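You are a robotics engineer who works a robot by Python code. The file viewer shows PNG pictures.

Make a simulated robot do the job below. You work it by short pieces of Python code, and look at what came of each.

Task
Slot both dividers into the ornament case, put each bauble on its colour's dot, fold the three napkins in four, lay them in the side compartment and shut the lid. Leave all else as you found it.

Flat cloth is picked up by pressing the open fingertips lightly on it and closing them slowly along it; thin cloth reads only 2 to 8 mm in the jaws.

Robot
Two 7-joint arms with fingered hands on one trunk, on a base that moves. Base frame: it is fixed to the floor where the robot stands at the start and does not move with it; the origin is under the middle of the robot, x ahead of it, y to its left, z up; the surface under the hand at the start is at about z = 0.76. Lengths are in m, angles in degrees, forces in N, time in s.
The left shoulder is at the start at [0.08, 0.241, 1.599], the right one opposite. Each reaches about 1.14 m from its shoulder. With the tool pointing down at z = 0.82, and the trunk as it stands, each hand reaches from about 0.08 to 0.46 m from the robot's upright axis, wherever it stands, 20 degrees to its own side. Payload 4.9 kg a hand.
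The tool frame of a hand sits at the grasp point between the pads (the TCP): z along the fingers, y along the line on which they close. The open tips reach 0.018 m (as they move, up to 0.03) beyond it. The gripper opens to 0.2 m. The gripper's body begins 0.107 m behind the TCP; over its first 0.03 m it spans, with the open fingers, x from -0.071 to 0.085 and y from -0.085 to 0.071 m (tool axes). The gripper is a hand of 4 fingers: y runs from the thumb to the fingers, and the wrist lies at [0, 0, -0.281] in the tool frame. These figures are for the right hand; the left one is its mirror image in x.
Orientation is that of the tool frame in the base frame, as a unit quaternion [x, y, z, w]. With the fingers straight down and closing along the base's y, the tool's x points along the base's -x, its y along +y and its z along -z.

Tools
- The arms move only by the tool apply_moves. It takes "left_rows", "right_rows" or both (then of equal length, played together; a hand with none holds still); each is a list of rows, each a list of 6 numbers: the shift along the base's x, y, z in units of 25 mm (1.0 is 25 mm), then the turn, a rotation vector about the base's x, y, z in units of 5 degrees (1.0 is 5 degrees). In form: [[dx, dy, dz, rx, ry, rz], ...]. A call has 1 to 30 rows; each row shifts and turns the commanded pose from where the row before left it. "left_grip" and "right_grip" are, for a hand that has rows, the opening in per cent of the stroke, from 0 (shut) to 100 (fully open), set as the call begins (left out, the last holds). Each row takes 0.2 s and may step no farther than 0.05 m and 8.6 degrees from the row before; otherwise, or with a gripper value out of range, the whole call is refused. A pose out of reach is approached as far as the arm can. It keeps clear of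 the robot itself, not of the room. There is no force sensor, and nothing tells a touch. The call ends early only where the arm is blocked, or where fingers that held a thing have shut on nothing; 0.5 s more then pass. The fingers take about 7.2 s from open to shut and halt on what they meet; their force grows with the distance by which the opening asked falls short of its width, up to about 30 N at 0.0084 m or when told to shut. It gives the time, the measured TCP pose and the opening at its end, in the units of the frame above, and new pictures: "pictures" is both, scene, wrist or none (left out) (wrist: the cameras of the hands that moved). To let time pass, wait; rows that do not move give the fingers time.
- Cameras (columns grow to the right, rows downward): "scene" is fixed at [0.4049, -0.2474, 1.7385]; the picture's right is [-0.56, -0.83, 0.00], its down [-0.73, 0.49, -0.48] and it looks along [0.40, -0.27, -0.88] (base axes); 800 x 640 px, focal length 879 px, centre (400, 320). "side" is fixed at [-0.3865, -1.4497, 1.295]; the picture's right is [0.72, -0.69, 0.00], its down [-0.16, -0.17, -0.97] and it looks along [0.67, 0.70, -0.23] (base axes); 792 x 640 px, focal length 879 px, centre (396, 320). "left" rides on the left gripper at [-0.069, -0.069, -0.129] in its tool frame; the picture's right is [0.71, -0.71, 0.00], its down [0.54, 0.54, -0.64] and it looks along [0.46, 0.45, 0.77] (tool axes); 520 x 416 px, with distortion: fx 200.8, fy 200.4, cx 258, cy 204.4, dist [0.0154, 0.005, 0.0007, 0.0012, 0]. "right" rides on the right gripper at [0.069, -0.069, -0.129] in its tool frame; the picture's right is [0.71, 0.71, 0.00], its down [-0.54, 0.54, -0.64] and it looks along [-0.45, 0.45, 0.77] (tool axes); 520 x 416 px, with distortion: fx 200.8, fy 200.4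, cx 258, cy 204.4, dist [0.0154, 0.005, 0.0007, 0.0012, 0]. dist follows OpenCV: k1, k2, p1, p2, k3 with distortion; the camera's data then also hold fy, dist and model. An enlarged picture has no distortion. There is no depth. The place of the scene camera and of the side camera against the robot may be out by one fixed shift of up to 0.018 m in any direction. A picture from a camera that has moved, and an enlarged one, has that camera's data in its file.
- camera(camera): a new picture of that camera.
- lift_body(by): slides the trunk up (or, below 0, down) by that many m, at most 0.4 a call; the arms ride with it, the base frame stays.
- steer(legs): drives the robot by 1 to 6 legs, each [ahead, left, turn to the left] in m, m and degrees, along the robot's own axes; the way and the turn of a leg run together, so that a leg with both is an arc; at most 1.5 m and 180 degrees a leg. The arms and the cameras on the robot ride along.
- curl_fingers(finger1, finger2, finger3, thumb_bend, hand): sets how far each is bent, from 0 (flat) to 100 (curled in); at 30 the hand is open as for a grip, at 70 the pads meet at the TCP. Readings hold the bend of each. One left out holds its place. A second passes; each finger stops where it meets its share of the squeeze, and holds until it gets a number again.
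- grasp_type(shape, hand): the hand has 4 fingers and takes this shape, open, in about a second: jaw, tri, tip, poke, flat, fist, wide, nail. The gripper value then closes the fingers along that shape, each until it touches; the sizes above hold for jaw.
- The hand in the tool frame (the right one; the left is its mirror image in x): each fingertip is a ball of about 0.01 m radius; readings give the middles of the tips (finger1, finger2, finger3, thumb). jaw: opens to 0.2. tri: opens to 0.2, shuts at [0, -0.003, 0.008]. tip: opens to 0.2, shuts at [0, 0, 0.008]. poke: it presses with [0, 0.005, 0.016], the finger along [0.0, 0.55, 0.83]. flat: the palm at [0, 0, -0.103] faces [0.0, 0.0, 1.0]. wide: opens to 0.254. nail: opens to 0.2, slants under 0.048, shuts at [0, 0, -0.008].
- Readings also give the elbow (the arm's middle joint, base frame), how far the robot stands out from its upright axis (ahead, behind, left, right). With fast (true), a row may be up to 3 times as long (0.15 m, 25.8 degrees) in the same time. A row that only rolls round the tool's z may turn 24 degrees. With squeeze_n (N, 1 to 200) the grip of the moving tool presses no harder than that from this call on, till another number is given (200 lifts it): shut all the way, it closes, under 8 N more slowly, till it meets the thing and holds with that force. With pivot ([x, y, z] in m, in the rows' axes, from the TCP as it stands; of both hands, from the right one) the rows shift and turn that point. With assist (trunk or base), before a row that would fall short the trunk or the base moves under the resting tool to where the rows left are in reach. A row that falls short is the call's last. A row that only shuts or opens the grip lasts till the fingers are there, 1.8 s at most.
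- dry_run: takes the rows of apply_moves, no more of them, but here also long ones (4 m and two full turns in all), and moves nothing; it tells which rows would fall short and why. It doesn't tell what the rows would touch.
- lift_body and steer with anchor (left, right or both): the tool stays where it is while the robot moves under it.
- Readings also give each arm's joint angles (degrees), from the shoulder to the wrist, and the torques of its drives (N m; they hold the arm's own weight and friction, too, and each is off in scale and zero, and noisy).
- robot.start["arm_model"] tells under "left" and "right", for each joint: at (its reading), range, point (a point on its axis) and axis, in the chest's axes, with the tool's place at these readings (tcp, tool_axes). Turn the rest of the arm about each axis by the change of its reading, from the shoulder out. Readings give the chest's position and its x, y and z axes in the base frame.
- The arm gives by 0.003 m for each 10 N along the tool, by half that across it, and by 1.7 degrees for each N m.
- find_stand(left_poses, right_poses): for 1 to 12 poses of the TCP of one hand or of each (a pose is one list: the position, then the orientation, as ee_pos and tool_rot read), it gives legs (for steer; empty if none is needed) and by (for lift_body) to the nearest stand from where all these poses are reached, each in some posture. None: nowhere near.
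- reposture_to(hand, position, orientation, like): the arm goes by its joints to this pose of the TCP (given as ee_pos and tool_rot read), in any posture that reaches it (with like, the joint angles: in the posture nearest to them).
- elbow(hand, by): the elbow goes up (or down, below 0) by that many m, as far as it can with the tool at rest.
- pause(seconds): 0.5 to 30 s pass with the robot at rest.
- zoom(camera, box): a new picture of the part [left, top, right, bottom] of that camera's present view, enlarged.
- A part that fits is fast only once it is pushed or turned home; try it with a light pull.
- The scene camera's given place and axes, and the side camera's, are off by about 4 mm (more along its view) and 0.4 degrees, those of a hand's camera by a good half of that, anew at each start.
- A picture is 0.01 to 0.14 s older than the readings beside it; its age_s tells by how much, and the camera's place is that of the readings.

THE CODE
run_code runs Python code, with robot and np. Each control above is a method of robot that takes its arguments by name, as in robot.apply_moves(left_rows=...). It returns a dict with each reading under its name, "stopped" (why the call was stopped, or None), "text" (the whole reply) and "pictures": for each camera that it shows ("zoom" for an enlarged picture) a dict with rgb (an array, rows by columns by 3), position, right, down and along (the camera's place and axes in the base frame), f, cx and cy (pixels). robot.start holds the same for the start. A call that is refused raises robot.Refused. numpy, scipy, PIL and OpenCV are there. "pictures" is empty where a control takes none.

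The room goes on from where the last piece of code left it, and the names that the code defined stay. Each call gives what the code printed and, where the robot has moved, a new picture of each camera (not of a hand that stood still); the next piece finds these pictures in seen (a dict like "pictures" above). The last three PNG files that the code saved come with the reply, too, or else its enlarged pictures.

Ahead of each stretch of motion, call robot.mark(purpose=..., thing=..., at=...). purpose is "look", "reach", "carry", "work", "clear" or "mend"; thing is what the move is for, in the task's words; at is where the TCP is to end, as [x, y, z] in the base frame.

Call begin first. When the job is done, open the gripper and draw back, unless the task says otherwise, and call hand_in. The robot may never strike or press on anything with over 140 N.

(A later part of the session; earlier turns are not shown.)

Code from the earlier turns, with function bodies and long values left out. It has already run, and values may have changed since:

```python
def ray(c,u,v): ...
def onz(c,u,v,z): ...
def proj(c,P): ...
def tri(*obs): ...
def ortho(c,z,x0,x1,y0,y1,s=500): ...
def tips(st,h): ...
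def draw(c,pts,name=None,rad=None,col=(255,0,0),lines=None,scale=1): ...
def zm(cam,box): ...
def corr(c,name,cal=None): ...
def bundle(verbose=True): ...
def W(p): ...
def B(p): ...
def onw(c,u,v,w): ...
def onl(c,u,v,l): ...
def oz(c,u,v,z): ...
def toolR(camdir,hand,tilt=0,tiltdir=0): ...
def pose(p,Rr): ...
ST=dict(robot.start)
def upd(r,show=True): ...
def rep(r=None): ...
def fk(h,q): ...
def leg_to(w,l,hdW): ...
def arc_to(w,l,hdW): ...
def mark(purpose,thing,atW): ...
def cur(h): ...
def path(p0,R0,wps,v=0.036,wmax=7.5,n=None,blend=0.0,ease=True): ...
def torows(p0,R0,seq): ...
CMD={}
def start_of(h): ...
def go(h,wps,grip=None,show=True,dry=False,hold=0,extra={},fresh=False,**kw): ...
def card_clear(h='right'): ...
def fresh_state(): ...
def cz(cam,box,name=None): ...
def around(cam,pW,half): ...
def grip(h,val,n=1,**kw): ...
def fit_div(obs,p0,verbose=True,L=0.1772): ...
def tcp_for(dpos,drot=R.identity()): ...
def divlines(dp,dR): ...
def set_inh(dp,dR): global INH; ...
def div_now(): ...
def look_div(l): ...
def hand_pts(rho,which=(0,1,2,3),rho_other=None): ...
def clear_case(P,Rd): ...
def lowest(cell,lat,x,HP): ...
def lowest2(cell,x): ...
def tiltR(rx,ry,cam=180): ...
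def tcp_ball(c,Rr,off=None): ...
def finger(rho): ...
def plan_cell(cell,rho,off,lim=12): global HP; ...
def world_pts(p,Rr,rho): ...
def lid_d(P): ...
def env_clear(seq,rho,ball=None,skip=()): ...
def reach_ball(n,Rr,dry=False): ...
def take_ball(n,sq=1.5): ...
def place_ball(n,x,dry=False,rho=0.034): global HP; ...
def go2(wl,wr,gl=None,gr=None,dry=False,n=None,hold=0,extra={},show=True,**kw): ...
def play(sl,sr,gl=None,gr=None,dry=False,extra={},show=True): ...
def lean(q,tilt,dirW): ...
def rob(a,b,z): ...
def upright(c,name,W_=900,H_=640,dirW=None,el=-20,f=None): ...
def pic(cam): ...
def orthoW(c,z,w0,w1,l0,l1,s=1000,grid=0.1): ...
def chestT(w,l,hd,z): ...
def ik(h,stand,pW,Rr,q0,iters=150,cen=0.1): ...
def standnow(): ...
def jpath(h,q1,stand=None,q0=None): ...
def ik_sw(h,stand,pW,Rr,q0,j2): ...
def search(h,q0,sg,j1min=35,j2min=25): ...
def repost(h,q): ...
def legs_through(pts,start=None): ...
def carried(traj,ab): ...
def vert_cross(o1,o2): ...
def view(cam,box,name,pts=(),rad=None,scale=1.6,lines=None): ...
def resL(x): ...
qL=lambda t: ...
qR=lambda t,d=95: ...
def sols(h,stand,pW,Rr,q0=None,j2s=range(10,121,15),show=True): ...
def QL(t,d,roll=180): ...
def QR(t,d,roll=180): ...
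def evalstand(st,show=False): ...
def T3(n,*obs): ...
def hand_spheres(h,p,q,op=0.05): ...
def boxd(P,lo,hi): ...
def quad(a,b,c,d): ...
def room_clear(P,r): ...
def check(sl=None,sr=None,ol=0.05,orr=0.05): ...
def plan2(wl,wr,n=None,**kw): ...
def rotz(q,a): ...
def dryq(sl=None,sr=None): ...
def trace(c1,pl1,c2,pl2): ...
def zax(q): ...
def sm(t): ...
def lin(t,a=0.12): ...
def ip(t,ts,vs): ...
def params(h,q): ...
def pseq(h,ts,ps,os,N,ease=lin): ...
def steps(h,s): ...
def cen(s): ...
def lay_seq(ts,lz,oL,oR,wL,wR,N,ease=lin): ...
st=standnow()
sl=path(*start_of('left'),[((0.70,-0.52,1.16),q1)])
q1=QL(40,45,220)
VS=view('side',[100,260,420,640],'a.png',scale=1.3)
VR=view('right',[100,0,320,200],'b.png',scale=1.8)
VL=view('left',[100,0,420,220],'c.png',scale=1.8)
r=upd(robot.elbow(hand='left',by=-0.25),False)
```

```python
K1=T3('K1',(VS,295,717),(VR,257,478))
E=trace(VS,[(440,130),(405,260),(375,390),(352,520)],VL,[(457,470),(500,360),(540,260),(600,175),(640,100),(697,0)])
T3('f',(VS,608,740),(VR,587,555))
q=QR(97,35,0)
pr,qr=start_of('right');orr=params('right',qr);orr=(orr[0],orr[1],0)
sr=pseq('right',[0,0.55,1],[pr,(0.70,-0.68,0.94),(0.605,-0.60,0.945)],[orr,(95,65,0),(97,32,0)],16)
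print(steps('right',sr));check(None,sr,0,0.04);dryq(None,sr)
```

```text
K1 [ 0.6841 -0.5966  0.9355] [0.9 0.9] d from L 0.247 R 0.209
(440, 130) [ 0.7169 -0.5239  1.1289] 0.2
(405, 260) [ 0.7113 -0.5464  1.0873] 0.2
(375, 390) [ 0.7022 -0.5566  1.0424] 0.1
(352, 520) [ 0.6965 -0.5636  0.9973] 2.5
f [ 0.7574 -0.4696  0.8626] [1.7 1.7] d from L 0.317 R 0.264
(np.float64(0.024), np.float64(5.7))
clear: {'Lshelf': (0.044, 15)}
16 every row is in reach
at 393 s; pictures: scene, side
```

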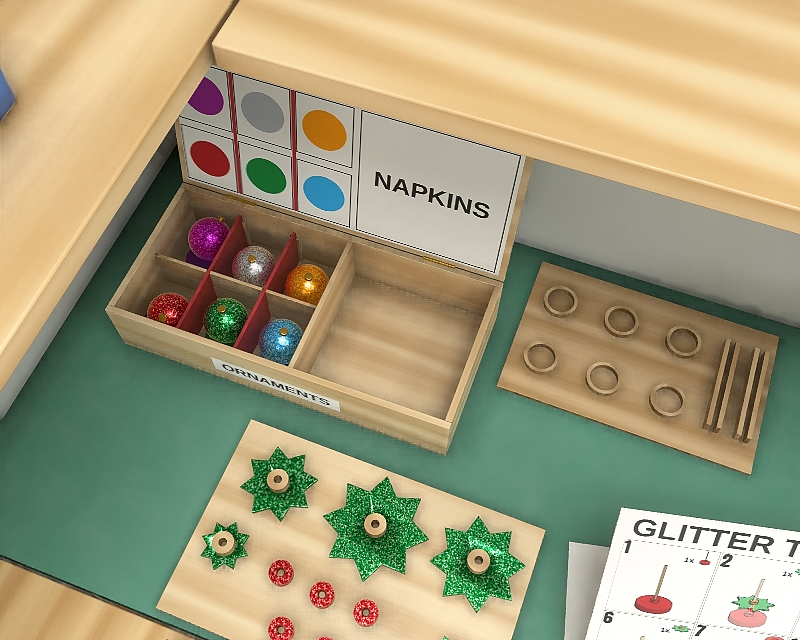

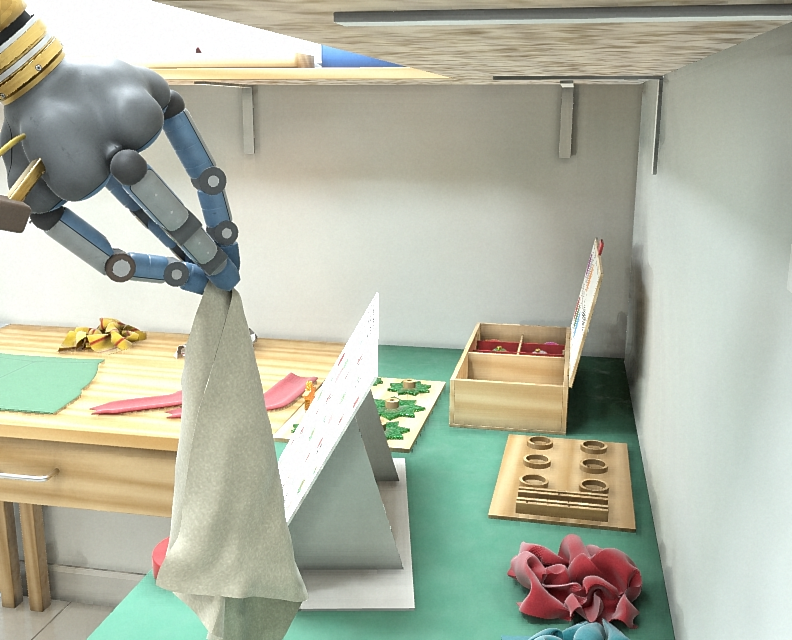

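```python
sr=pseq('right',[0,0.6,1],[pr,(0.70,-0.70,0.945),(0.625,-0.635,0.95)],[orr,(95,60,0),(98,35,0)],14)
print(steps('right',sr))
if dryq(None,sr):
    mark('reach','cream napkin',sr[-1][0])
    play([start_of('left')]*len(sr),sr)
    VS=view('side',[60,440,340,640],'a.png',scale=1.2)
    VR=view('right',[150,60,370,240],'b.png',scale=1.8)
```

```text
(np.float64(0.025), np.float64(7.0))
14 every row is in reach
ok t 398.0 chest 1.3933
  left tcp [ 0.6996 -0.521   1.1704] err mm [-0.4 -1.   0.4] rot 0.2 grip 0.0 elbow [ 0.35  -0.883  1.122] q [106.3, -49.3, -128.9, 112.0, -49.0, -93.4, -10.5]
  right tcp [ 0.6254 -0.6345  0.9506] err mm [0.4 0.5 0.6] rot 0.3 grip 0.04 elbow [ 0.061 -0.848  1.152] q [78.3, -61.8, -35.4, 110.2, 102.0, -48.3, -10.0]
at 398 s; pictures: scene, right, side, a.png, b.png
```

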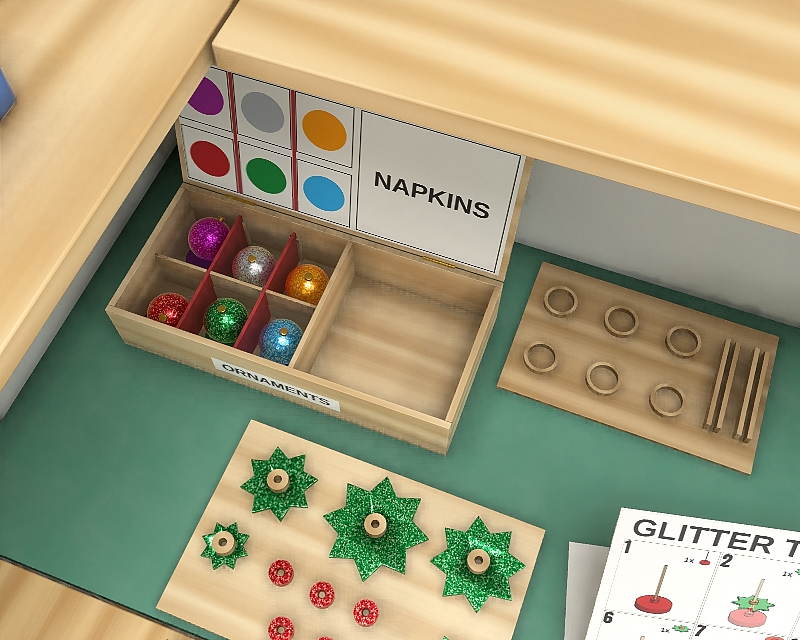

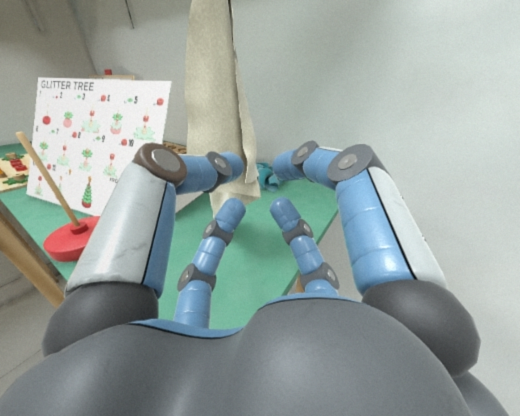

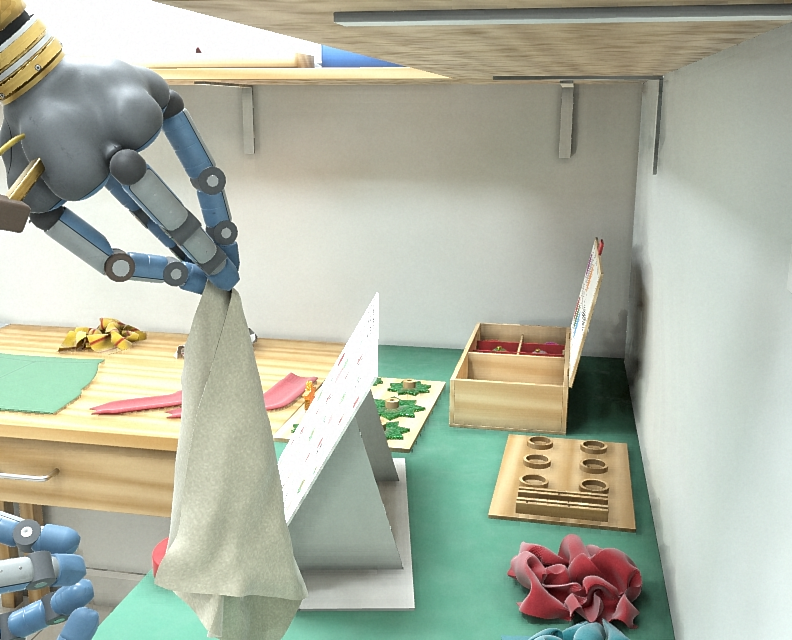

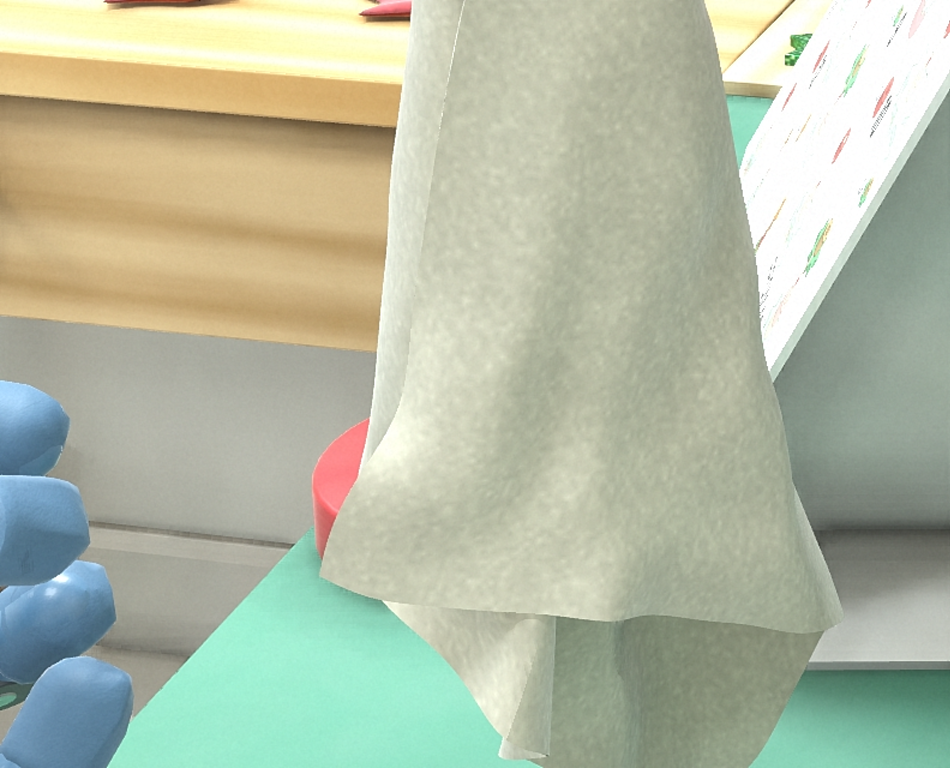

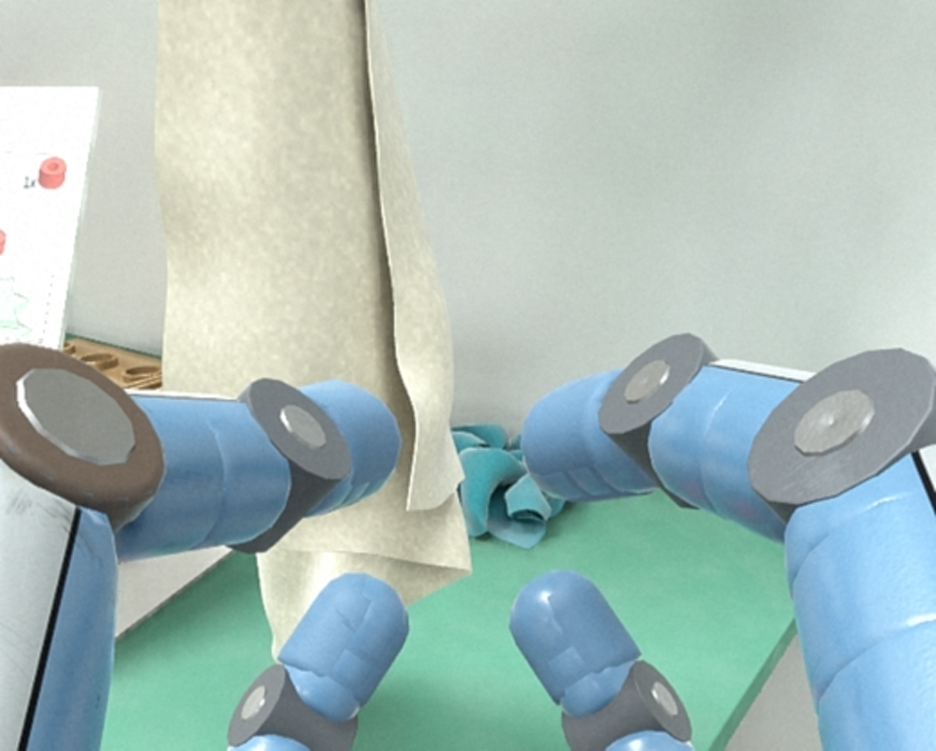

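```python
K1=T3('K1',(VS,321,576),(VR,408,510))
print('vertical hem');E1=trace(VS,[(340,520),(360,475),(400,405),(412,300),(430,190)],VR,[(408,510),(414,440),(410,405),(396,350),(390,270),(378,170),(368,50)])
print('lower hem');E2=trace(VS,[(380,597),(480,610),(610,620)],VR,[(408,510),(435,506),(452,490),(463,478)])
print('far hem');E3=trace(VS,[(385,602),(440,660),(498,735)],VR,[(275,548),(340,553),(400,562),(468,570)])
T3('farfold',(VS,500,757),(VR,469,571))
st=standnow();c,Rc=chestT(*st)
for h in('left','right'):
    P,t,_=fk(h,ST[h+'_joint angles']);print(h,(c+P@Rc.T)[[1,3,5]].round(3).tolist())
```

```text
K1 [ 0.6737 -0.5837  0.9301] [0.9 0.9] d from L 0.25 R 0.073
vertical hem
(340, 520) [ 0.679  -0.5825  0.9452] 0.1
(360, 475) [ 0.6827 -0.5789  0.9548] 0.0
(400, 405) [ 0.6889 -0.5697  0.9681] 0.0
(412, 300) [ 0.6915 -0.566   0.9926] 0.0
(430, 190) [ 0.6949 -0.5608  1.0176] 0.1
lower hem
(380, 597) [ 0.69   -0.5872  0.9298] 0.0
(480, 610) [ 0.709  -0.5766  0.9227] 0.0
(610, 620) [ 0.7335 -0.5608  0.9126] 1.1
far hem
(385, 602) [ 0.6733 -0.5521  0.9063] 0.0
(440, 660) [ 0.6909 -0.5609  0.8983] 0.0
(498, 735) [ 0.7112 -0.5753  0.8901] 0.0
farfold [ 0.7133 -0.5785  0.8881] [1.2 1.2] d from L 0.288 R 0.122
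left [[0.024, -0.734, 1.393], [0.35, -0.884, 1.122], [0.568, -0.652, 1.389]]
right [[0.357, -1.082, 1.394], [0.06, -0.848, 1.152], [0.396, -0.796, 0.914]]
at 398 s; pictures: none, as the robot has not moved
```

```python
q=QR(98,35,20);C=np.array([0.694,-0.580,0.948]);P=C-0.008*zax(q)
wr=[(P+[-0.04,-0.013,0],q),(P,q)]
sr=path(*start_of('right'),wr,v=0.016,blend=0.6)
if dryq(None,sr):
    mark('reach','cream napkin',P)
    go('right',wr,grip=18,v=0.016,blend=0.6)
    print(W(tips(ST,'right')).round(3))
    VS=view('side',[90,500,290,640],'a.png',scale=1.1)
    VR=view('right',[190,110,330,240],'b.png',scale=1.7)
```

```text
7 every row is in reach
ok t 399.8 right tcp [ 0.6876 -0.5848  0.9471] err mm [ 0.1 -0.2  0.2] rot err [0.12 0.11 0.06] grip 0.0357 elbow [ 0.106 -0.861  1.095] q [79.7, -52.0, -46.8, 103.8, 105.3, -36.6, -31.2] chest 1.393
[[ 0.698 -0.591  0.972]
 [ 0.709 -0.599  0.937]
 [ 0.69  -0.569  0.924]
 [ 0.678 -0.56   0.959]]
at 400 s; pictures: scene, right, side, a.png, b.png
```

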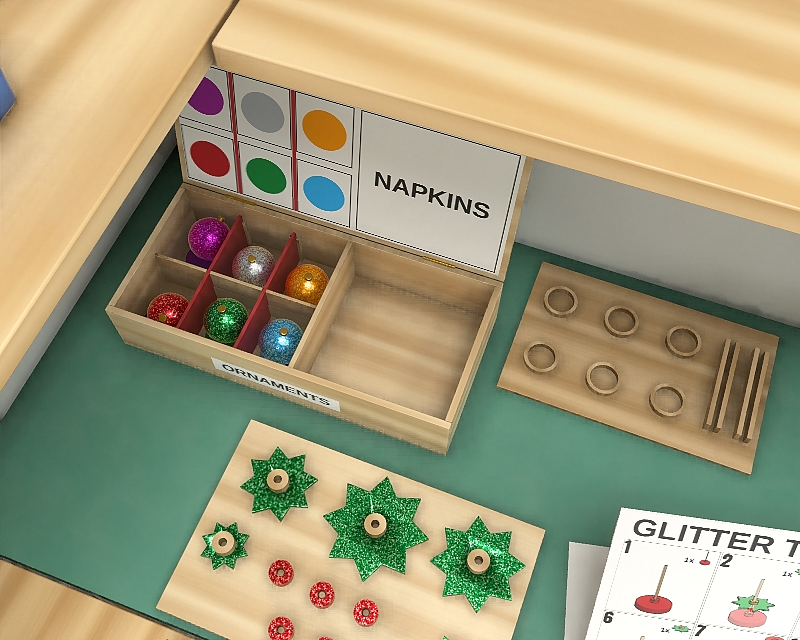

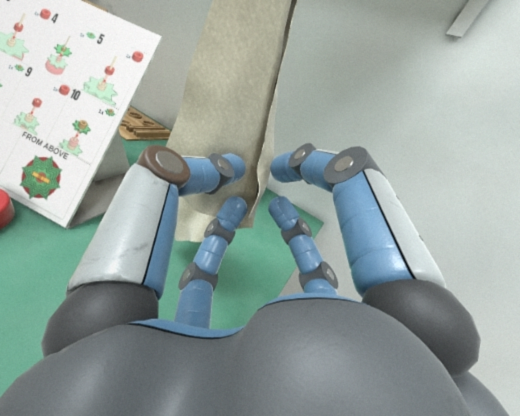

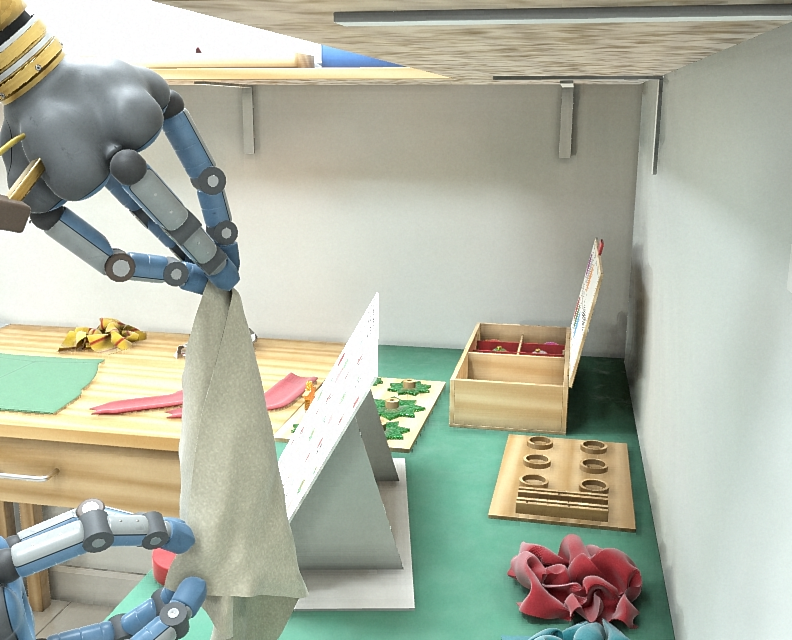

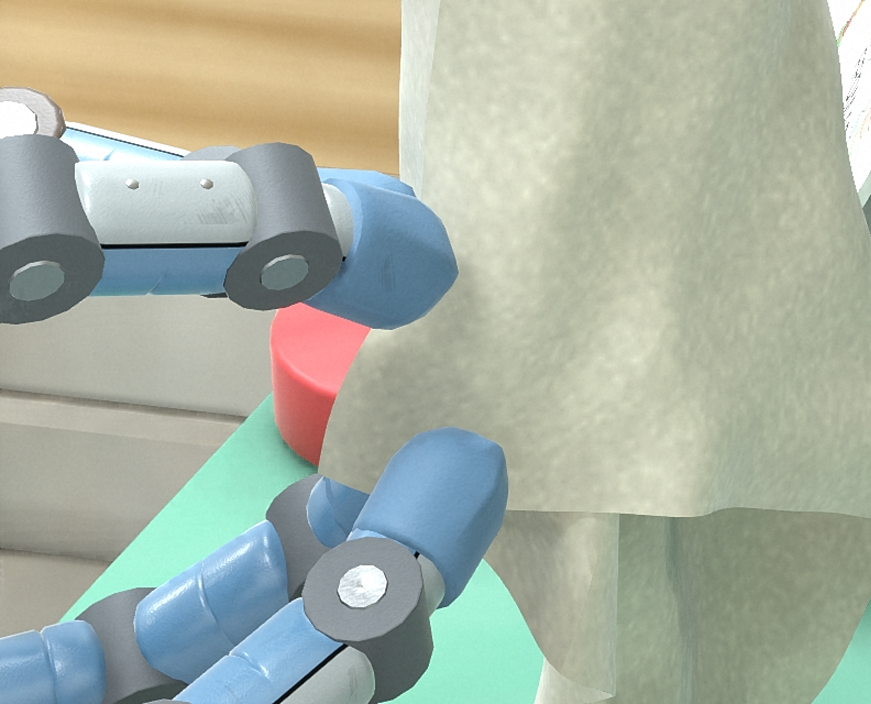

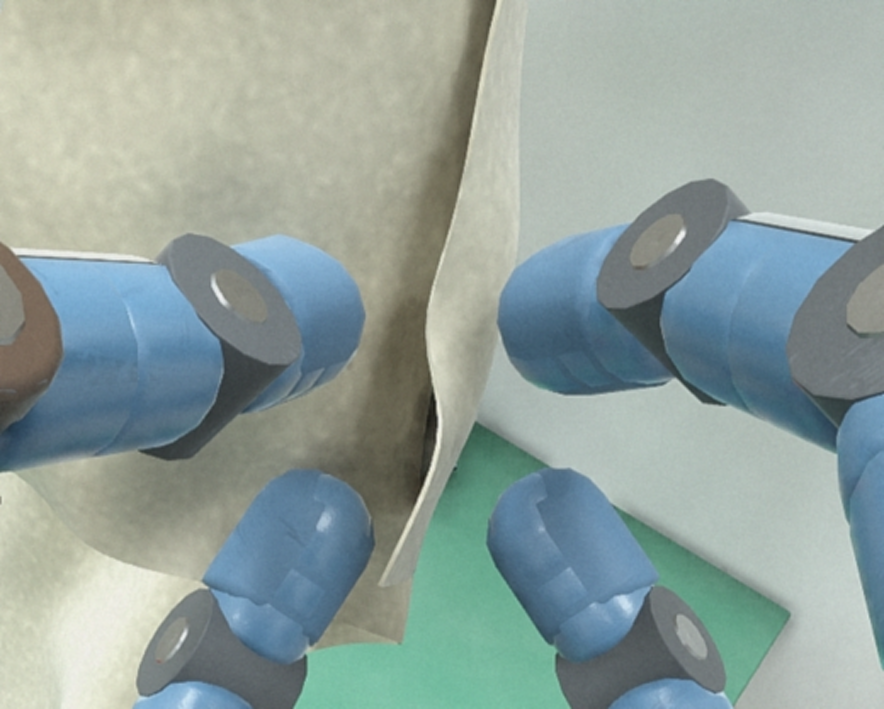

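```python
go('right',[(P+[0.004,0.001,0.001],None)],grip=0,n=2,hold=5,extra=dict(squeeze_n=12))
print(ST['right_fingertips'],ST['right_bend'],np.linalg.norm(cen(cur('left'))-cen(cur('right'))))
VR=view('right',[190,110,330,240],'b.png',scale=1.5)
```

```text
ok t 402.1 right tcp [ 0.692  -0.5838  0.9484] err mm [ 0.4 -0.2  0.5] rot err [0.08 0.17 0.07] grip 0.0 elbow [ 0.108 -0.86   1.093] q [80.0, -51.6, -47.3, 103.7, 104.9, -36.1, -30.6] chest 1.393
[[0.0095, 0.0015, 0.0134], [0.0008, 0.0136, 0.0147], [-0.0122, -0.0009, 0.0142], [0.0, -0.0093, 0.012]] [67.0, 65.0, 65.0, 71.0] 0.2235285874672994
at 402 s; pictures: scene, right, side, b.png
```

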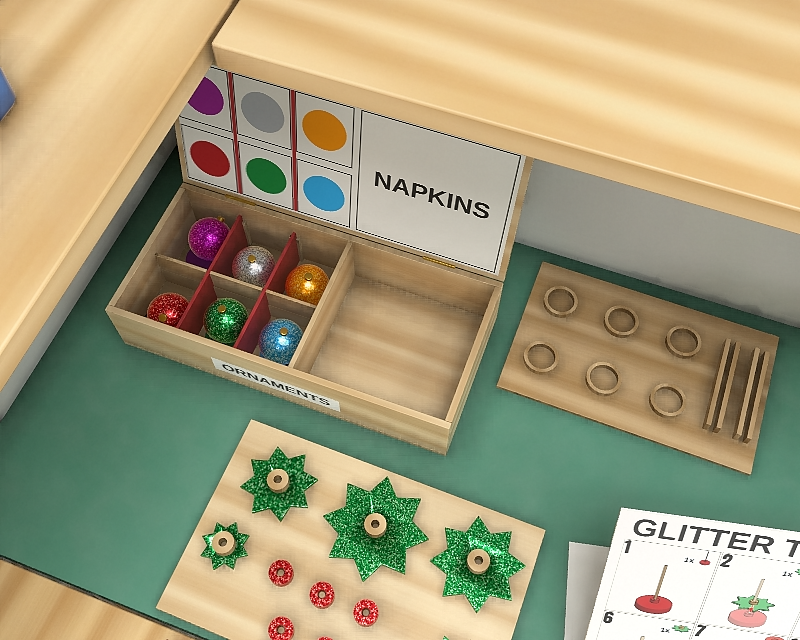

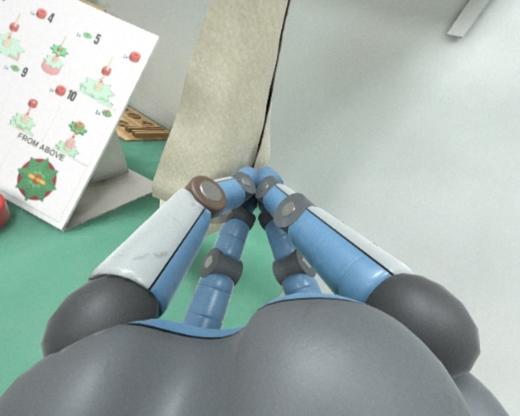

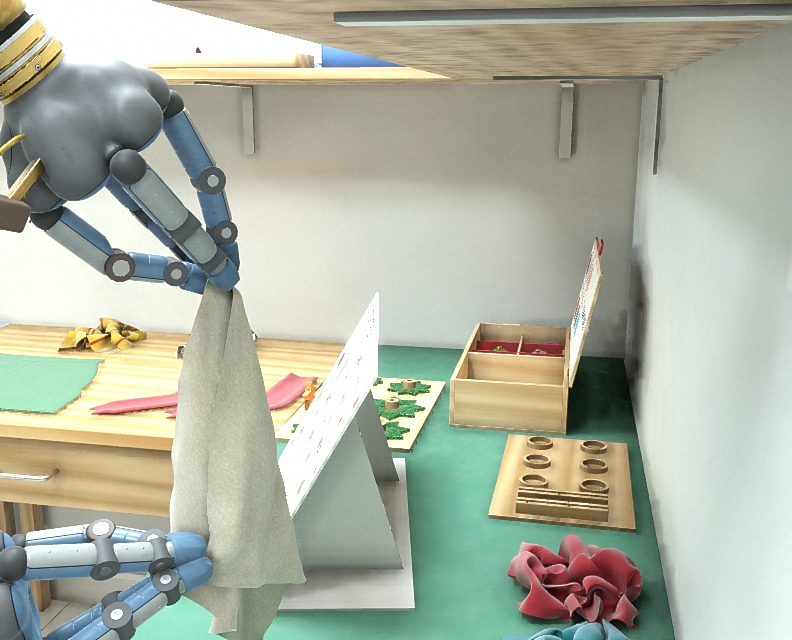

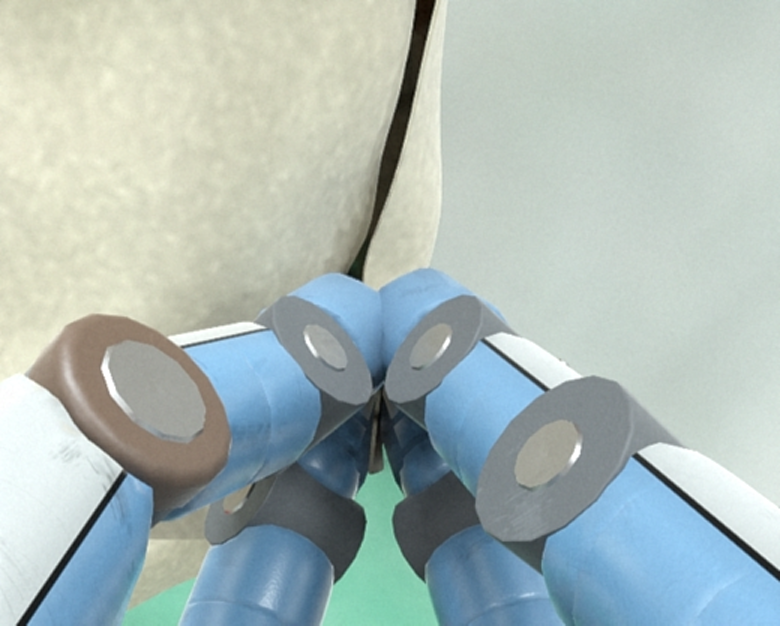

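```python
pl,ql=start_of('left');pr,qr=start_of('right');ol=params('left',ql);orr=params('right',qr);print(ol,orr)
N=22
sl=pseq('left',[0,0.35,0.7,1],[pl,(0.695,-0.54,1.155),(0.65,-0.59,1.09),(0.612,-0.625,1.045)],[ol,(48,45,195),(52,48,158),(50,50,135)],N)
sr=pseq('right',[0,0.35,0.7,1],[pr,(0.77,-0.615,0.975),(0.825,-0.63,1.02),(0.838,-0.627,1.045)],[orr,(88,65,35),(68,86,65),(50,92,88)],N)
print(steps('left',sl),steps('right',sr),[round(float(np.linalg.norm(cen(a)-cen(b))),3) for a,b in zip(sl,sr)])
check(sl,sr,0,0);dryq(sl,sr)
```

```text
(np.float64(39.99999999999997), np.float64(44.99999999999999), np.float64(219.99999999999997)) (np.float64(97.99999999999999), np.float64(35.0), np.float64(19.999999999999996))
(np.float64(0.017), np.float64(5.6)) (np.float64(0.014), np.float64(7.1)) [0.224, 0.223, 0.221, 0.218, 0.215, 0.211, 0.207, 0.204, 0.199, 0.193, 0.188, 0.184, 0.184, 0.186, 0.188, 0.192, 0.198, 0.204, 0.21, 0.217, 0.221, 0.222]
clear: {'Lshelf': (0.045, 0), 'LR': (0.069, 15)}
22 every row is in reach
at 407 s; pictures: scene, side
```

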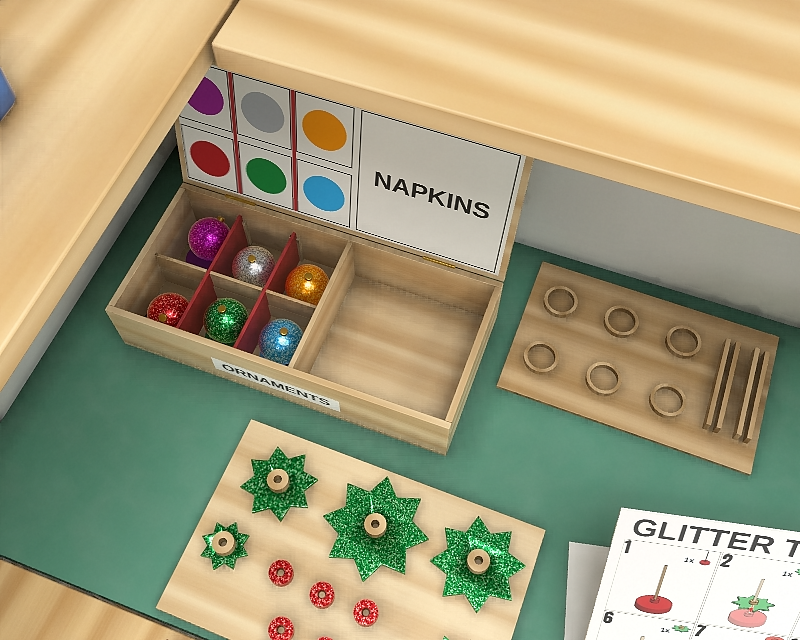

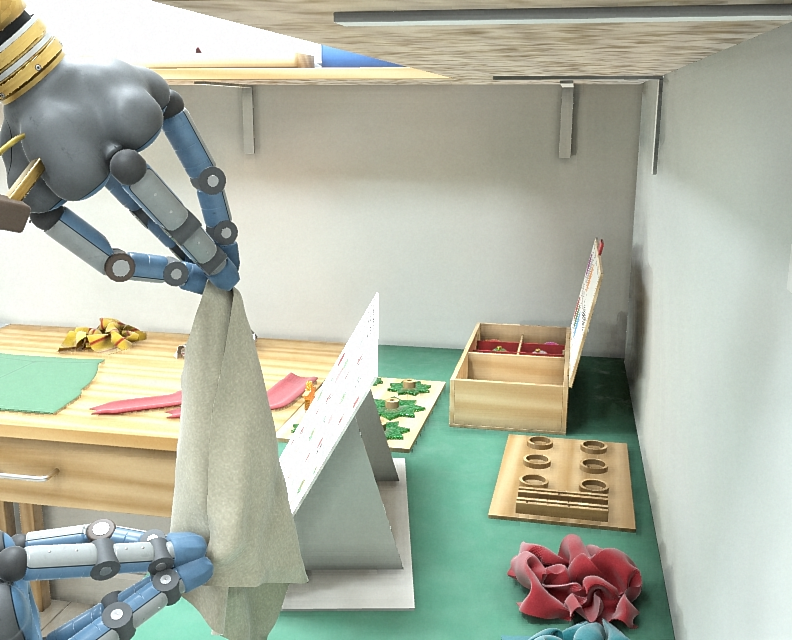

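```python
sl=pseq('left',[0,0.35,0.7,1],[pl,(0.695,-0.54,1.168),(0.645,-0.59,1.11),(0.611,-0.625,1.06)],[ol,(48,45,195),(52,48,158),(50,50,135)],N)
sr=pseq('right',[0,0.35,0.7,1],[pr,(0.775,-0.615,1.0),(0.828,-0.63,1.045),(0.838,-0.627,1.06)],[orr,(88,65,35),(68,86,65),(50,92,88)],N)
print(steps('left',sl),steps('right',sr),max(np.linalg.norm(cen(a)-cen(b)) for a,b in zip(sl,sr)))
if dryq(sl,sr):
    mark('work','cream napkin',sr[-1][0])
    play(sl,sr)
    print(ST['left_fingertips'],ST['right_fingertips'])
    VL=view('left',[60,0,320,220],'a.png',scale=1.6)
    VR=view('right',[200,0,460,220],'b.png',scale=1.6)
```

```text
(np.float64(0.017), np.float64(5.6)) (np.float64(0.016), np.float64(7.1)) 0.2228476213627397
22 every row is in reach
ok t 412.3 chest 1.3941
  left tcp [ 0.6114 -0.626   1.0607] err mm [ 0.4 -1.   0.7] rot 0.3 grip 0.0 elbow [ 0.151 -0.879  0.988] q [76.3, -22.4, -118.7, 124.9, -50.5, -87.1, -67.2]
  right tcp [ 0.8384 -0.627   1.0599] err mm [ 0.4 -0.  -0.1] rot 0.1 grip 0.0 elbow [ 0.623 -1.126  1.034] q [61.2, 33.5, -56.9, 110.6, 61.1, -81.9, 18.0]
[[-0.011, 0.0021, 0.013], [0.0008, 0.0104, 0.0108], [0.0114, 0.0003, 0.0106], [0.0005, -0.0086, 0.0091]] [[0.009, 0.0002, 0.0116], [0.0012, 0.0109, 0.0136], [-0.0108, -0.0022, 0.0132], [0.0006, -0.0103, 0.0106]]
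at 413 s; pictures: scene, right, left, side, a.png, b.png
```

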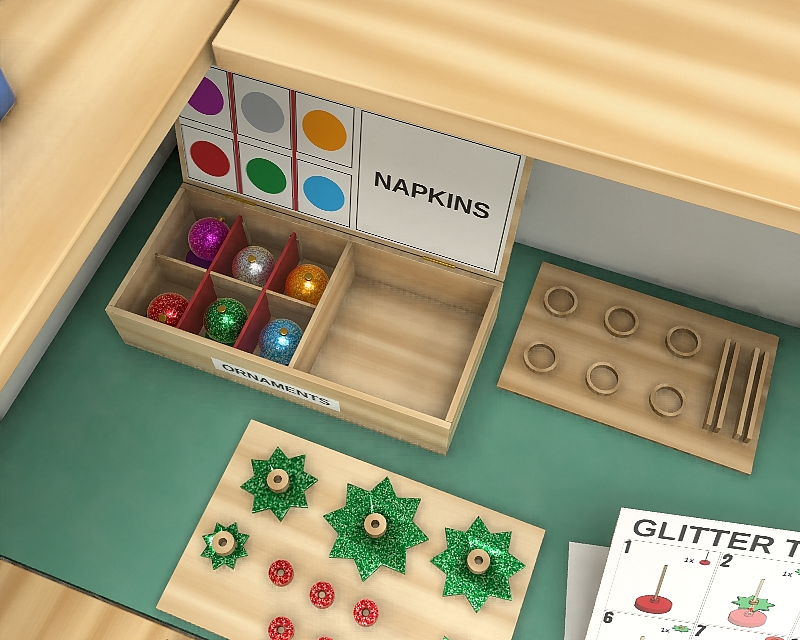

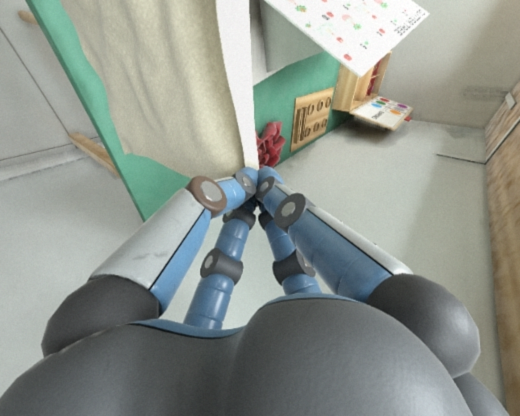

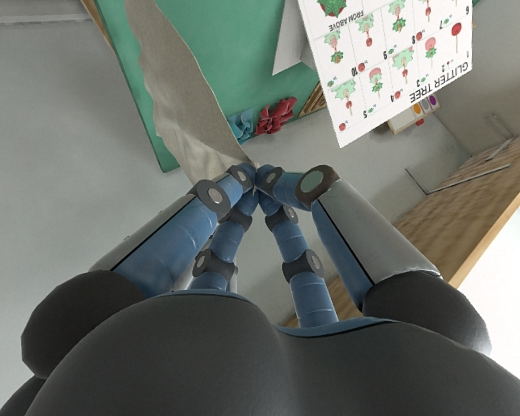

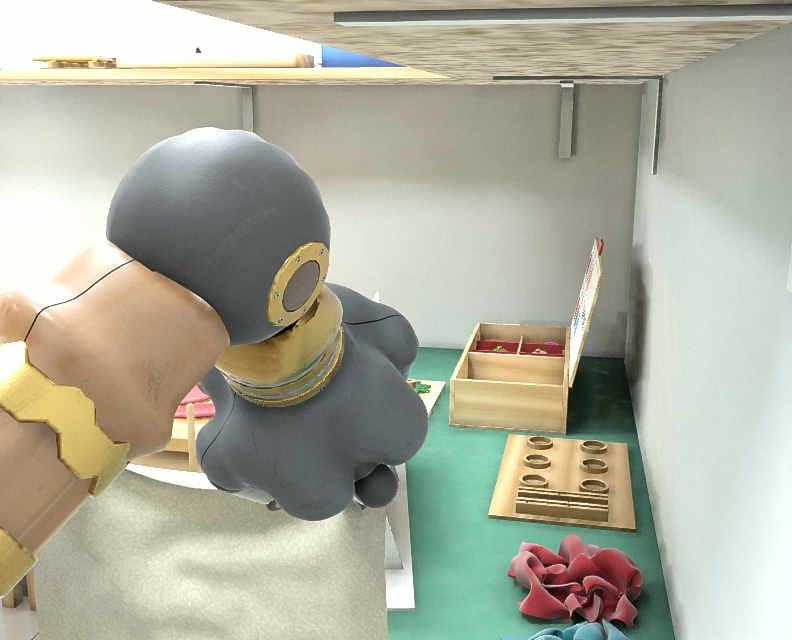

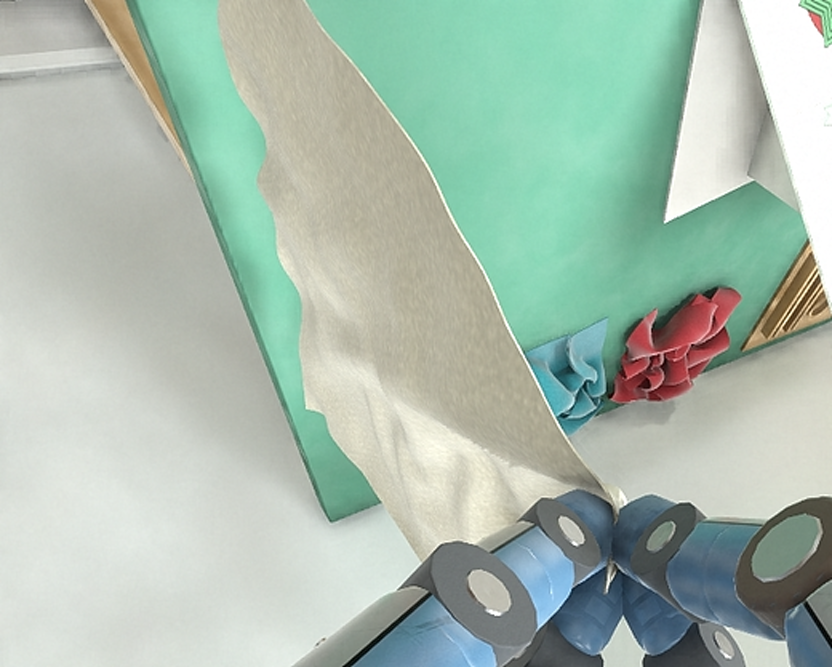

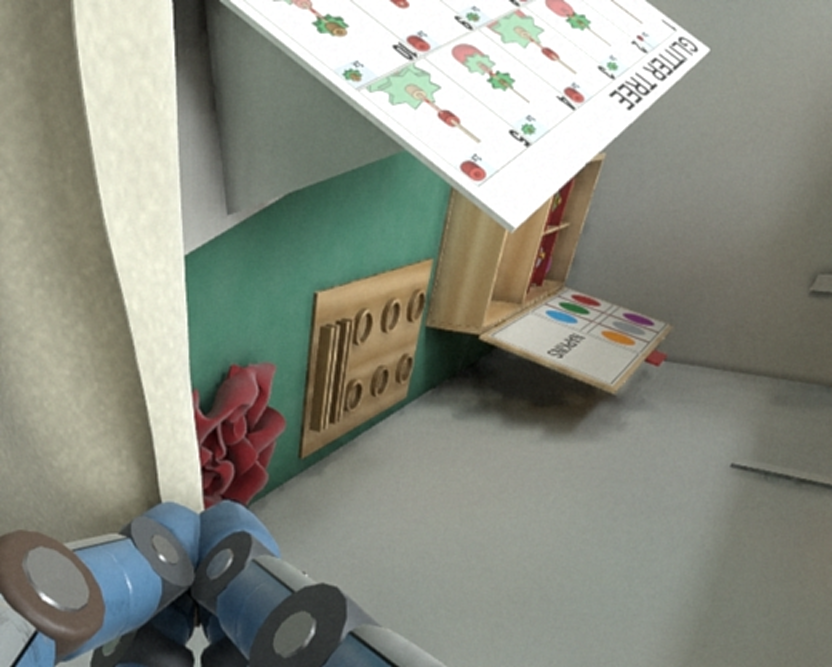

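```python
VR=view('right',[40,0,240,200],'b.png',scale=1.6)
cr=pic('right')
print(cen(cur('left')),cen(cur('right')))
Kc=T3('corner',(VL,306,408),(cr,112,152))
for l in(-0.61,-0.62,-0.63): print(onl(pic('side'),40,620,l).round(3),onl(pic('side'),386,620,l).round(3))
```

```text
[ 0.6154 -0.6213  1.0556] [ 0.8382 -0.6209  1.0548]
corner [ 0.8679 -0.6442  0.794 ] [4.5 4.5] d from L 0.37 R 0.268
[ 0.591 -0.61   0.905] [ 0.862 -0.61   0.94 ]
[ 0.598 -0.62   0.912] [ 0.864 -0.62   0.946]
[ 0.605 -0.63   0.92 ] [ 0.866 -0.63   0.953]
at 413 s; pictures: b.png
```

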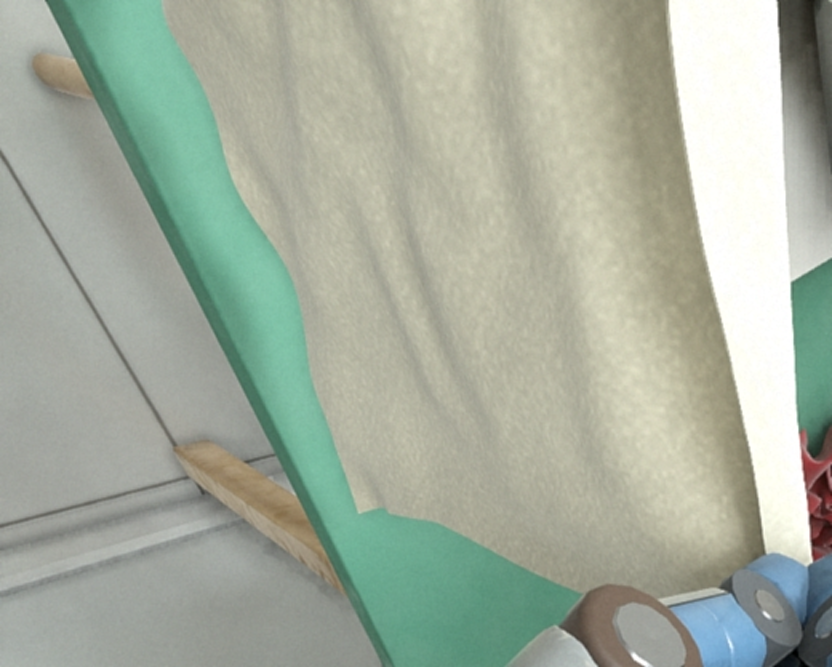

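```python
Kc=T3('corner',(VL,306,408),(VR,359,513))
Kd=T3('kink',(VL,324,414),(VR,385,508))
print(W(VL['position']),W(VR['position']))
for z in(0.80,0.81,0.82): print(oz(VL,306,408,z).round(3),oz(VR,359,513,z).round(3))
```

```text
corner [ 0.877  -0.6361  0.7893] [2.8 2.8] d from L 0.38 R 0.273
kink [ 0.8744 -0.6279  0.8002] [2.8 2.8] d from L 0.37 R 0.262
[ 0.4683 -0.6908  1.0908] [ 0.7434 -0.7268  1.1463]
[ 0.861 -0.641  0.8  ] [ 0.874 -0.636  0.8  ]
[ 0.848 -0.642  0.81 ] [ 0.87  -0.639  0.81 ]
[ 0.834 -0.644  0.82 ] [ 0.866 -0.641  0.82 ]
at 413 s; pictures: none, as the robot has not moved
```

```python
ts=[0,0.2,0.42,0.63,0.82,1];lz=[(-0.665,1.02),(-0.672,0.94),(-0.615,0.878),(-0.53,0.852),(-0.45,0.846)]
oL=[(50,50,135),(50,52,135),(48,55,135),(45,55,135),(45,55,135)]
oR=[(50,92,90),(50,92,90),(48,92,90),(45,92,90),(45,92,90)]
sl,sr=lay_seq(ts,lz,oL,oR,[0.616]*5,[0.841]*5,22)
sv=dict(CMD);CMD['left']=sl[-1];CMD['right']=sr[-1]
ts2=[0,0.16,0.38,0.62,0.83,1];lz2=[(-0.46,0.824),(-0.51,0.83),(-0.575,0.83),(-0.625,0.808),(-0.65,0.788)]
sl2,sr2=lay_seq(ts2,lz2,[(45,55,135)]*3+[(48,57,135),(52,60,135)],[(45,92,90)]*3+[(48,92,90),(52,92,90)],[0.616]*5,[0.841]*5,16)
CMD.update(sv)
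check(sl+sl2,sr+sr2,0,0)
if dryq(sl+sl2,sr+sr2):
    mark('work','cream napkin',sr2[-1][0])
    play(sl,sr);play(sl2,sr2)
    print(ST['left_fingertips'],ST['right_fingertips'])
    VL=view('left',[130,60,370,250],'a.png',scale=1.7)
    VR=view('right',[100,20,400,260],'b.png',scale=1.7)
```

```text
clear: {'Ltable': (0.013, 37), 'Rtable': (0.015, 37)}
38 every row is in reach
ok t 418.1 chest 1.3937
  left tcp [ 0.6126 -0.4557  0.852 ] err mm [-0.1 -1.1  0.3] rot 0.2 grip 0.0 elbow [ 0.131 -0.797  0.962] q [86.8, -13.5, -107.3, 104.6, -34.3, -67.9, -61.3]
  right tcp [ 0.8414 -0.4555  0.8515] err mm [ 0.2  0.2 -0.2] rot 0.2 grip 0.0 elbow [ 0.639 -1.015  1.048] q [37.8, 36.8, -59.4, 75.7, 55.4, -56.8, 9.8]
ok t 421.9 chest 1.3935
  left tcp [ 0.6133 -0.6565  0.793 ] err mm [ 0.4 -1.1  0.1] rot 0.2 grip 0.0 elbow [ 0.087 -0.806  0.955] q [63.3, -9.1, -113.2, 93.9, -56.0, -75.4, -21.5]
  right tcp [ 0.8417 -0.656   0.7934] err mm [0.5 0.3 0.5] rot 0.2 grip 0.0 elbow [ 0.503 -1.112  0.969] q [70.6, 16.2, -62.1, 87.9, 59.2, -67.5, -18.4]
[[-0.011, 0.0021, 0.013], [0.0008, 0.0104, 0.0108], [0.0114, 0.0003, 0.0106], [0.0005, -0.0086, 0.0091]] [[0.009, 0.0002, 0.0116], [0.0012, 0.0109, 0.0136], [-0.0108, -0.0022, 0.0132], [0.0006, -0.0103, 0.0106]]
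at 422 s; pictures: scene, right, left, side, a.png, b.png
```

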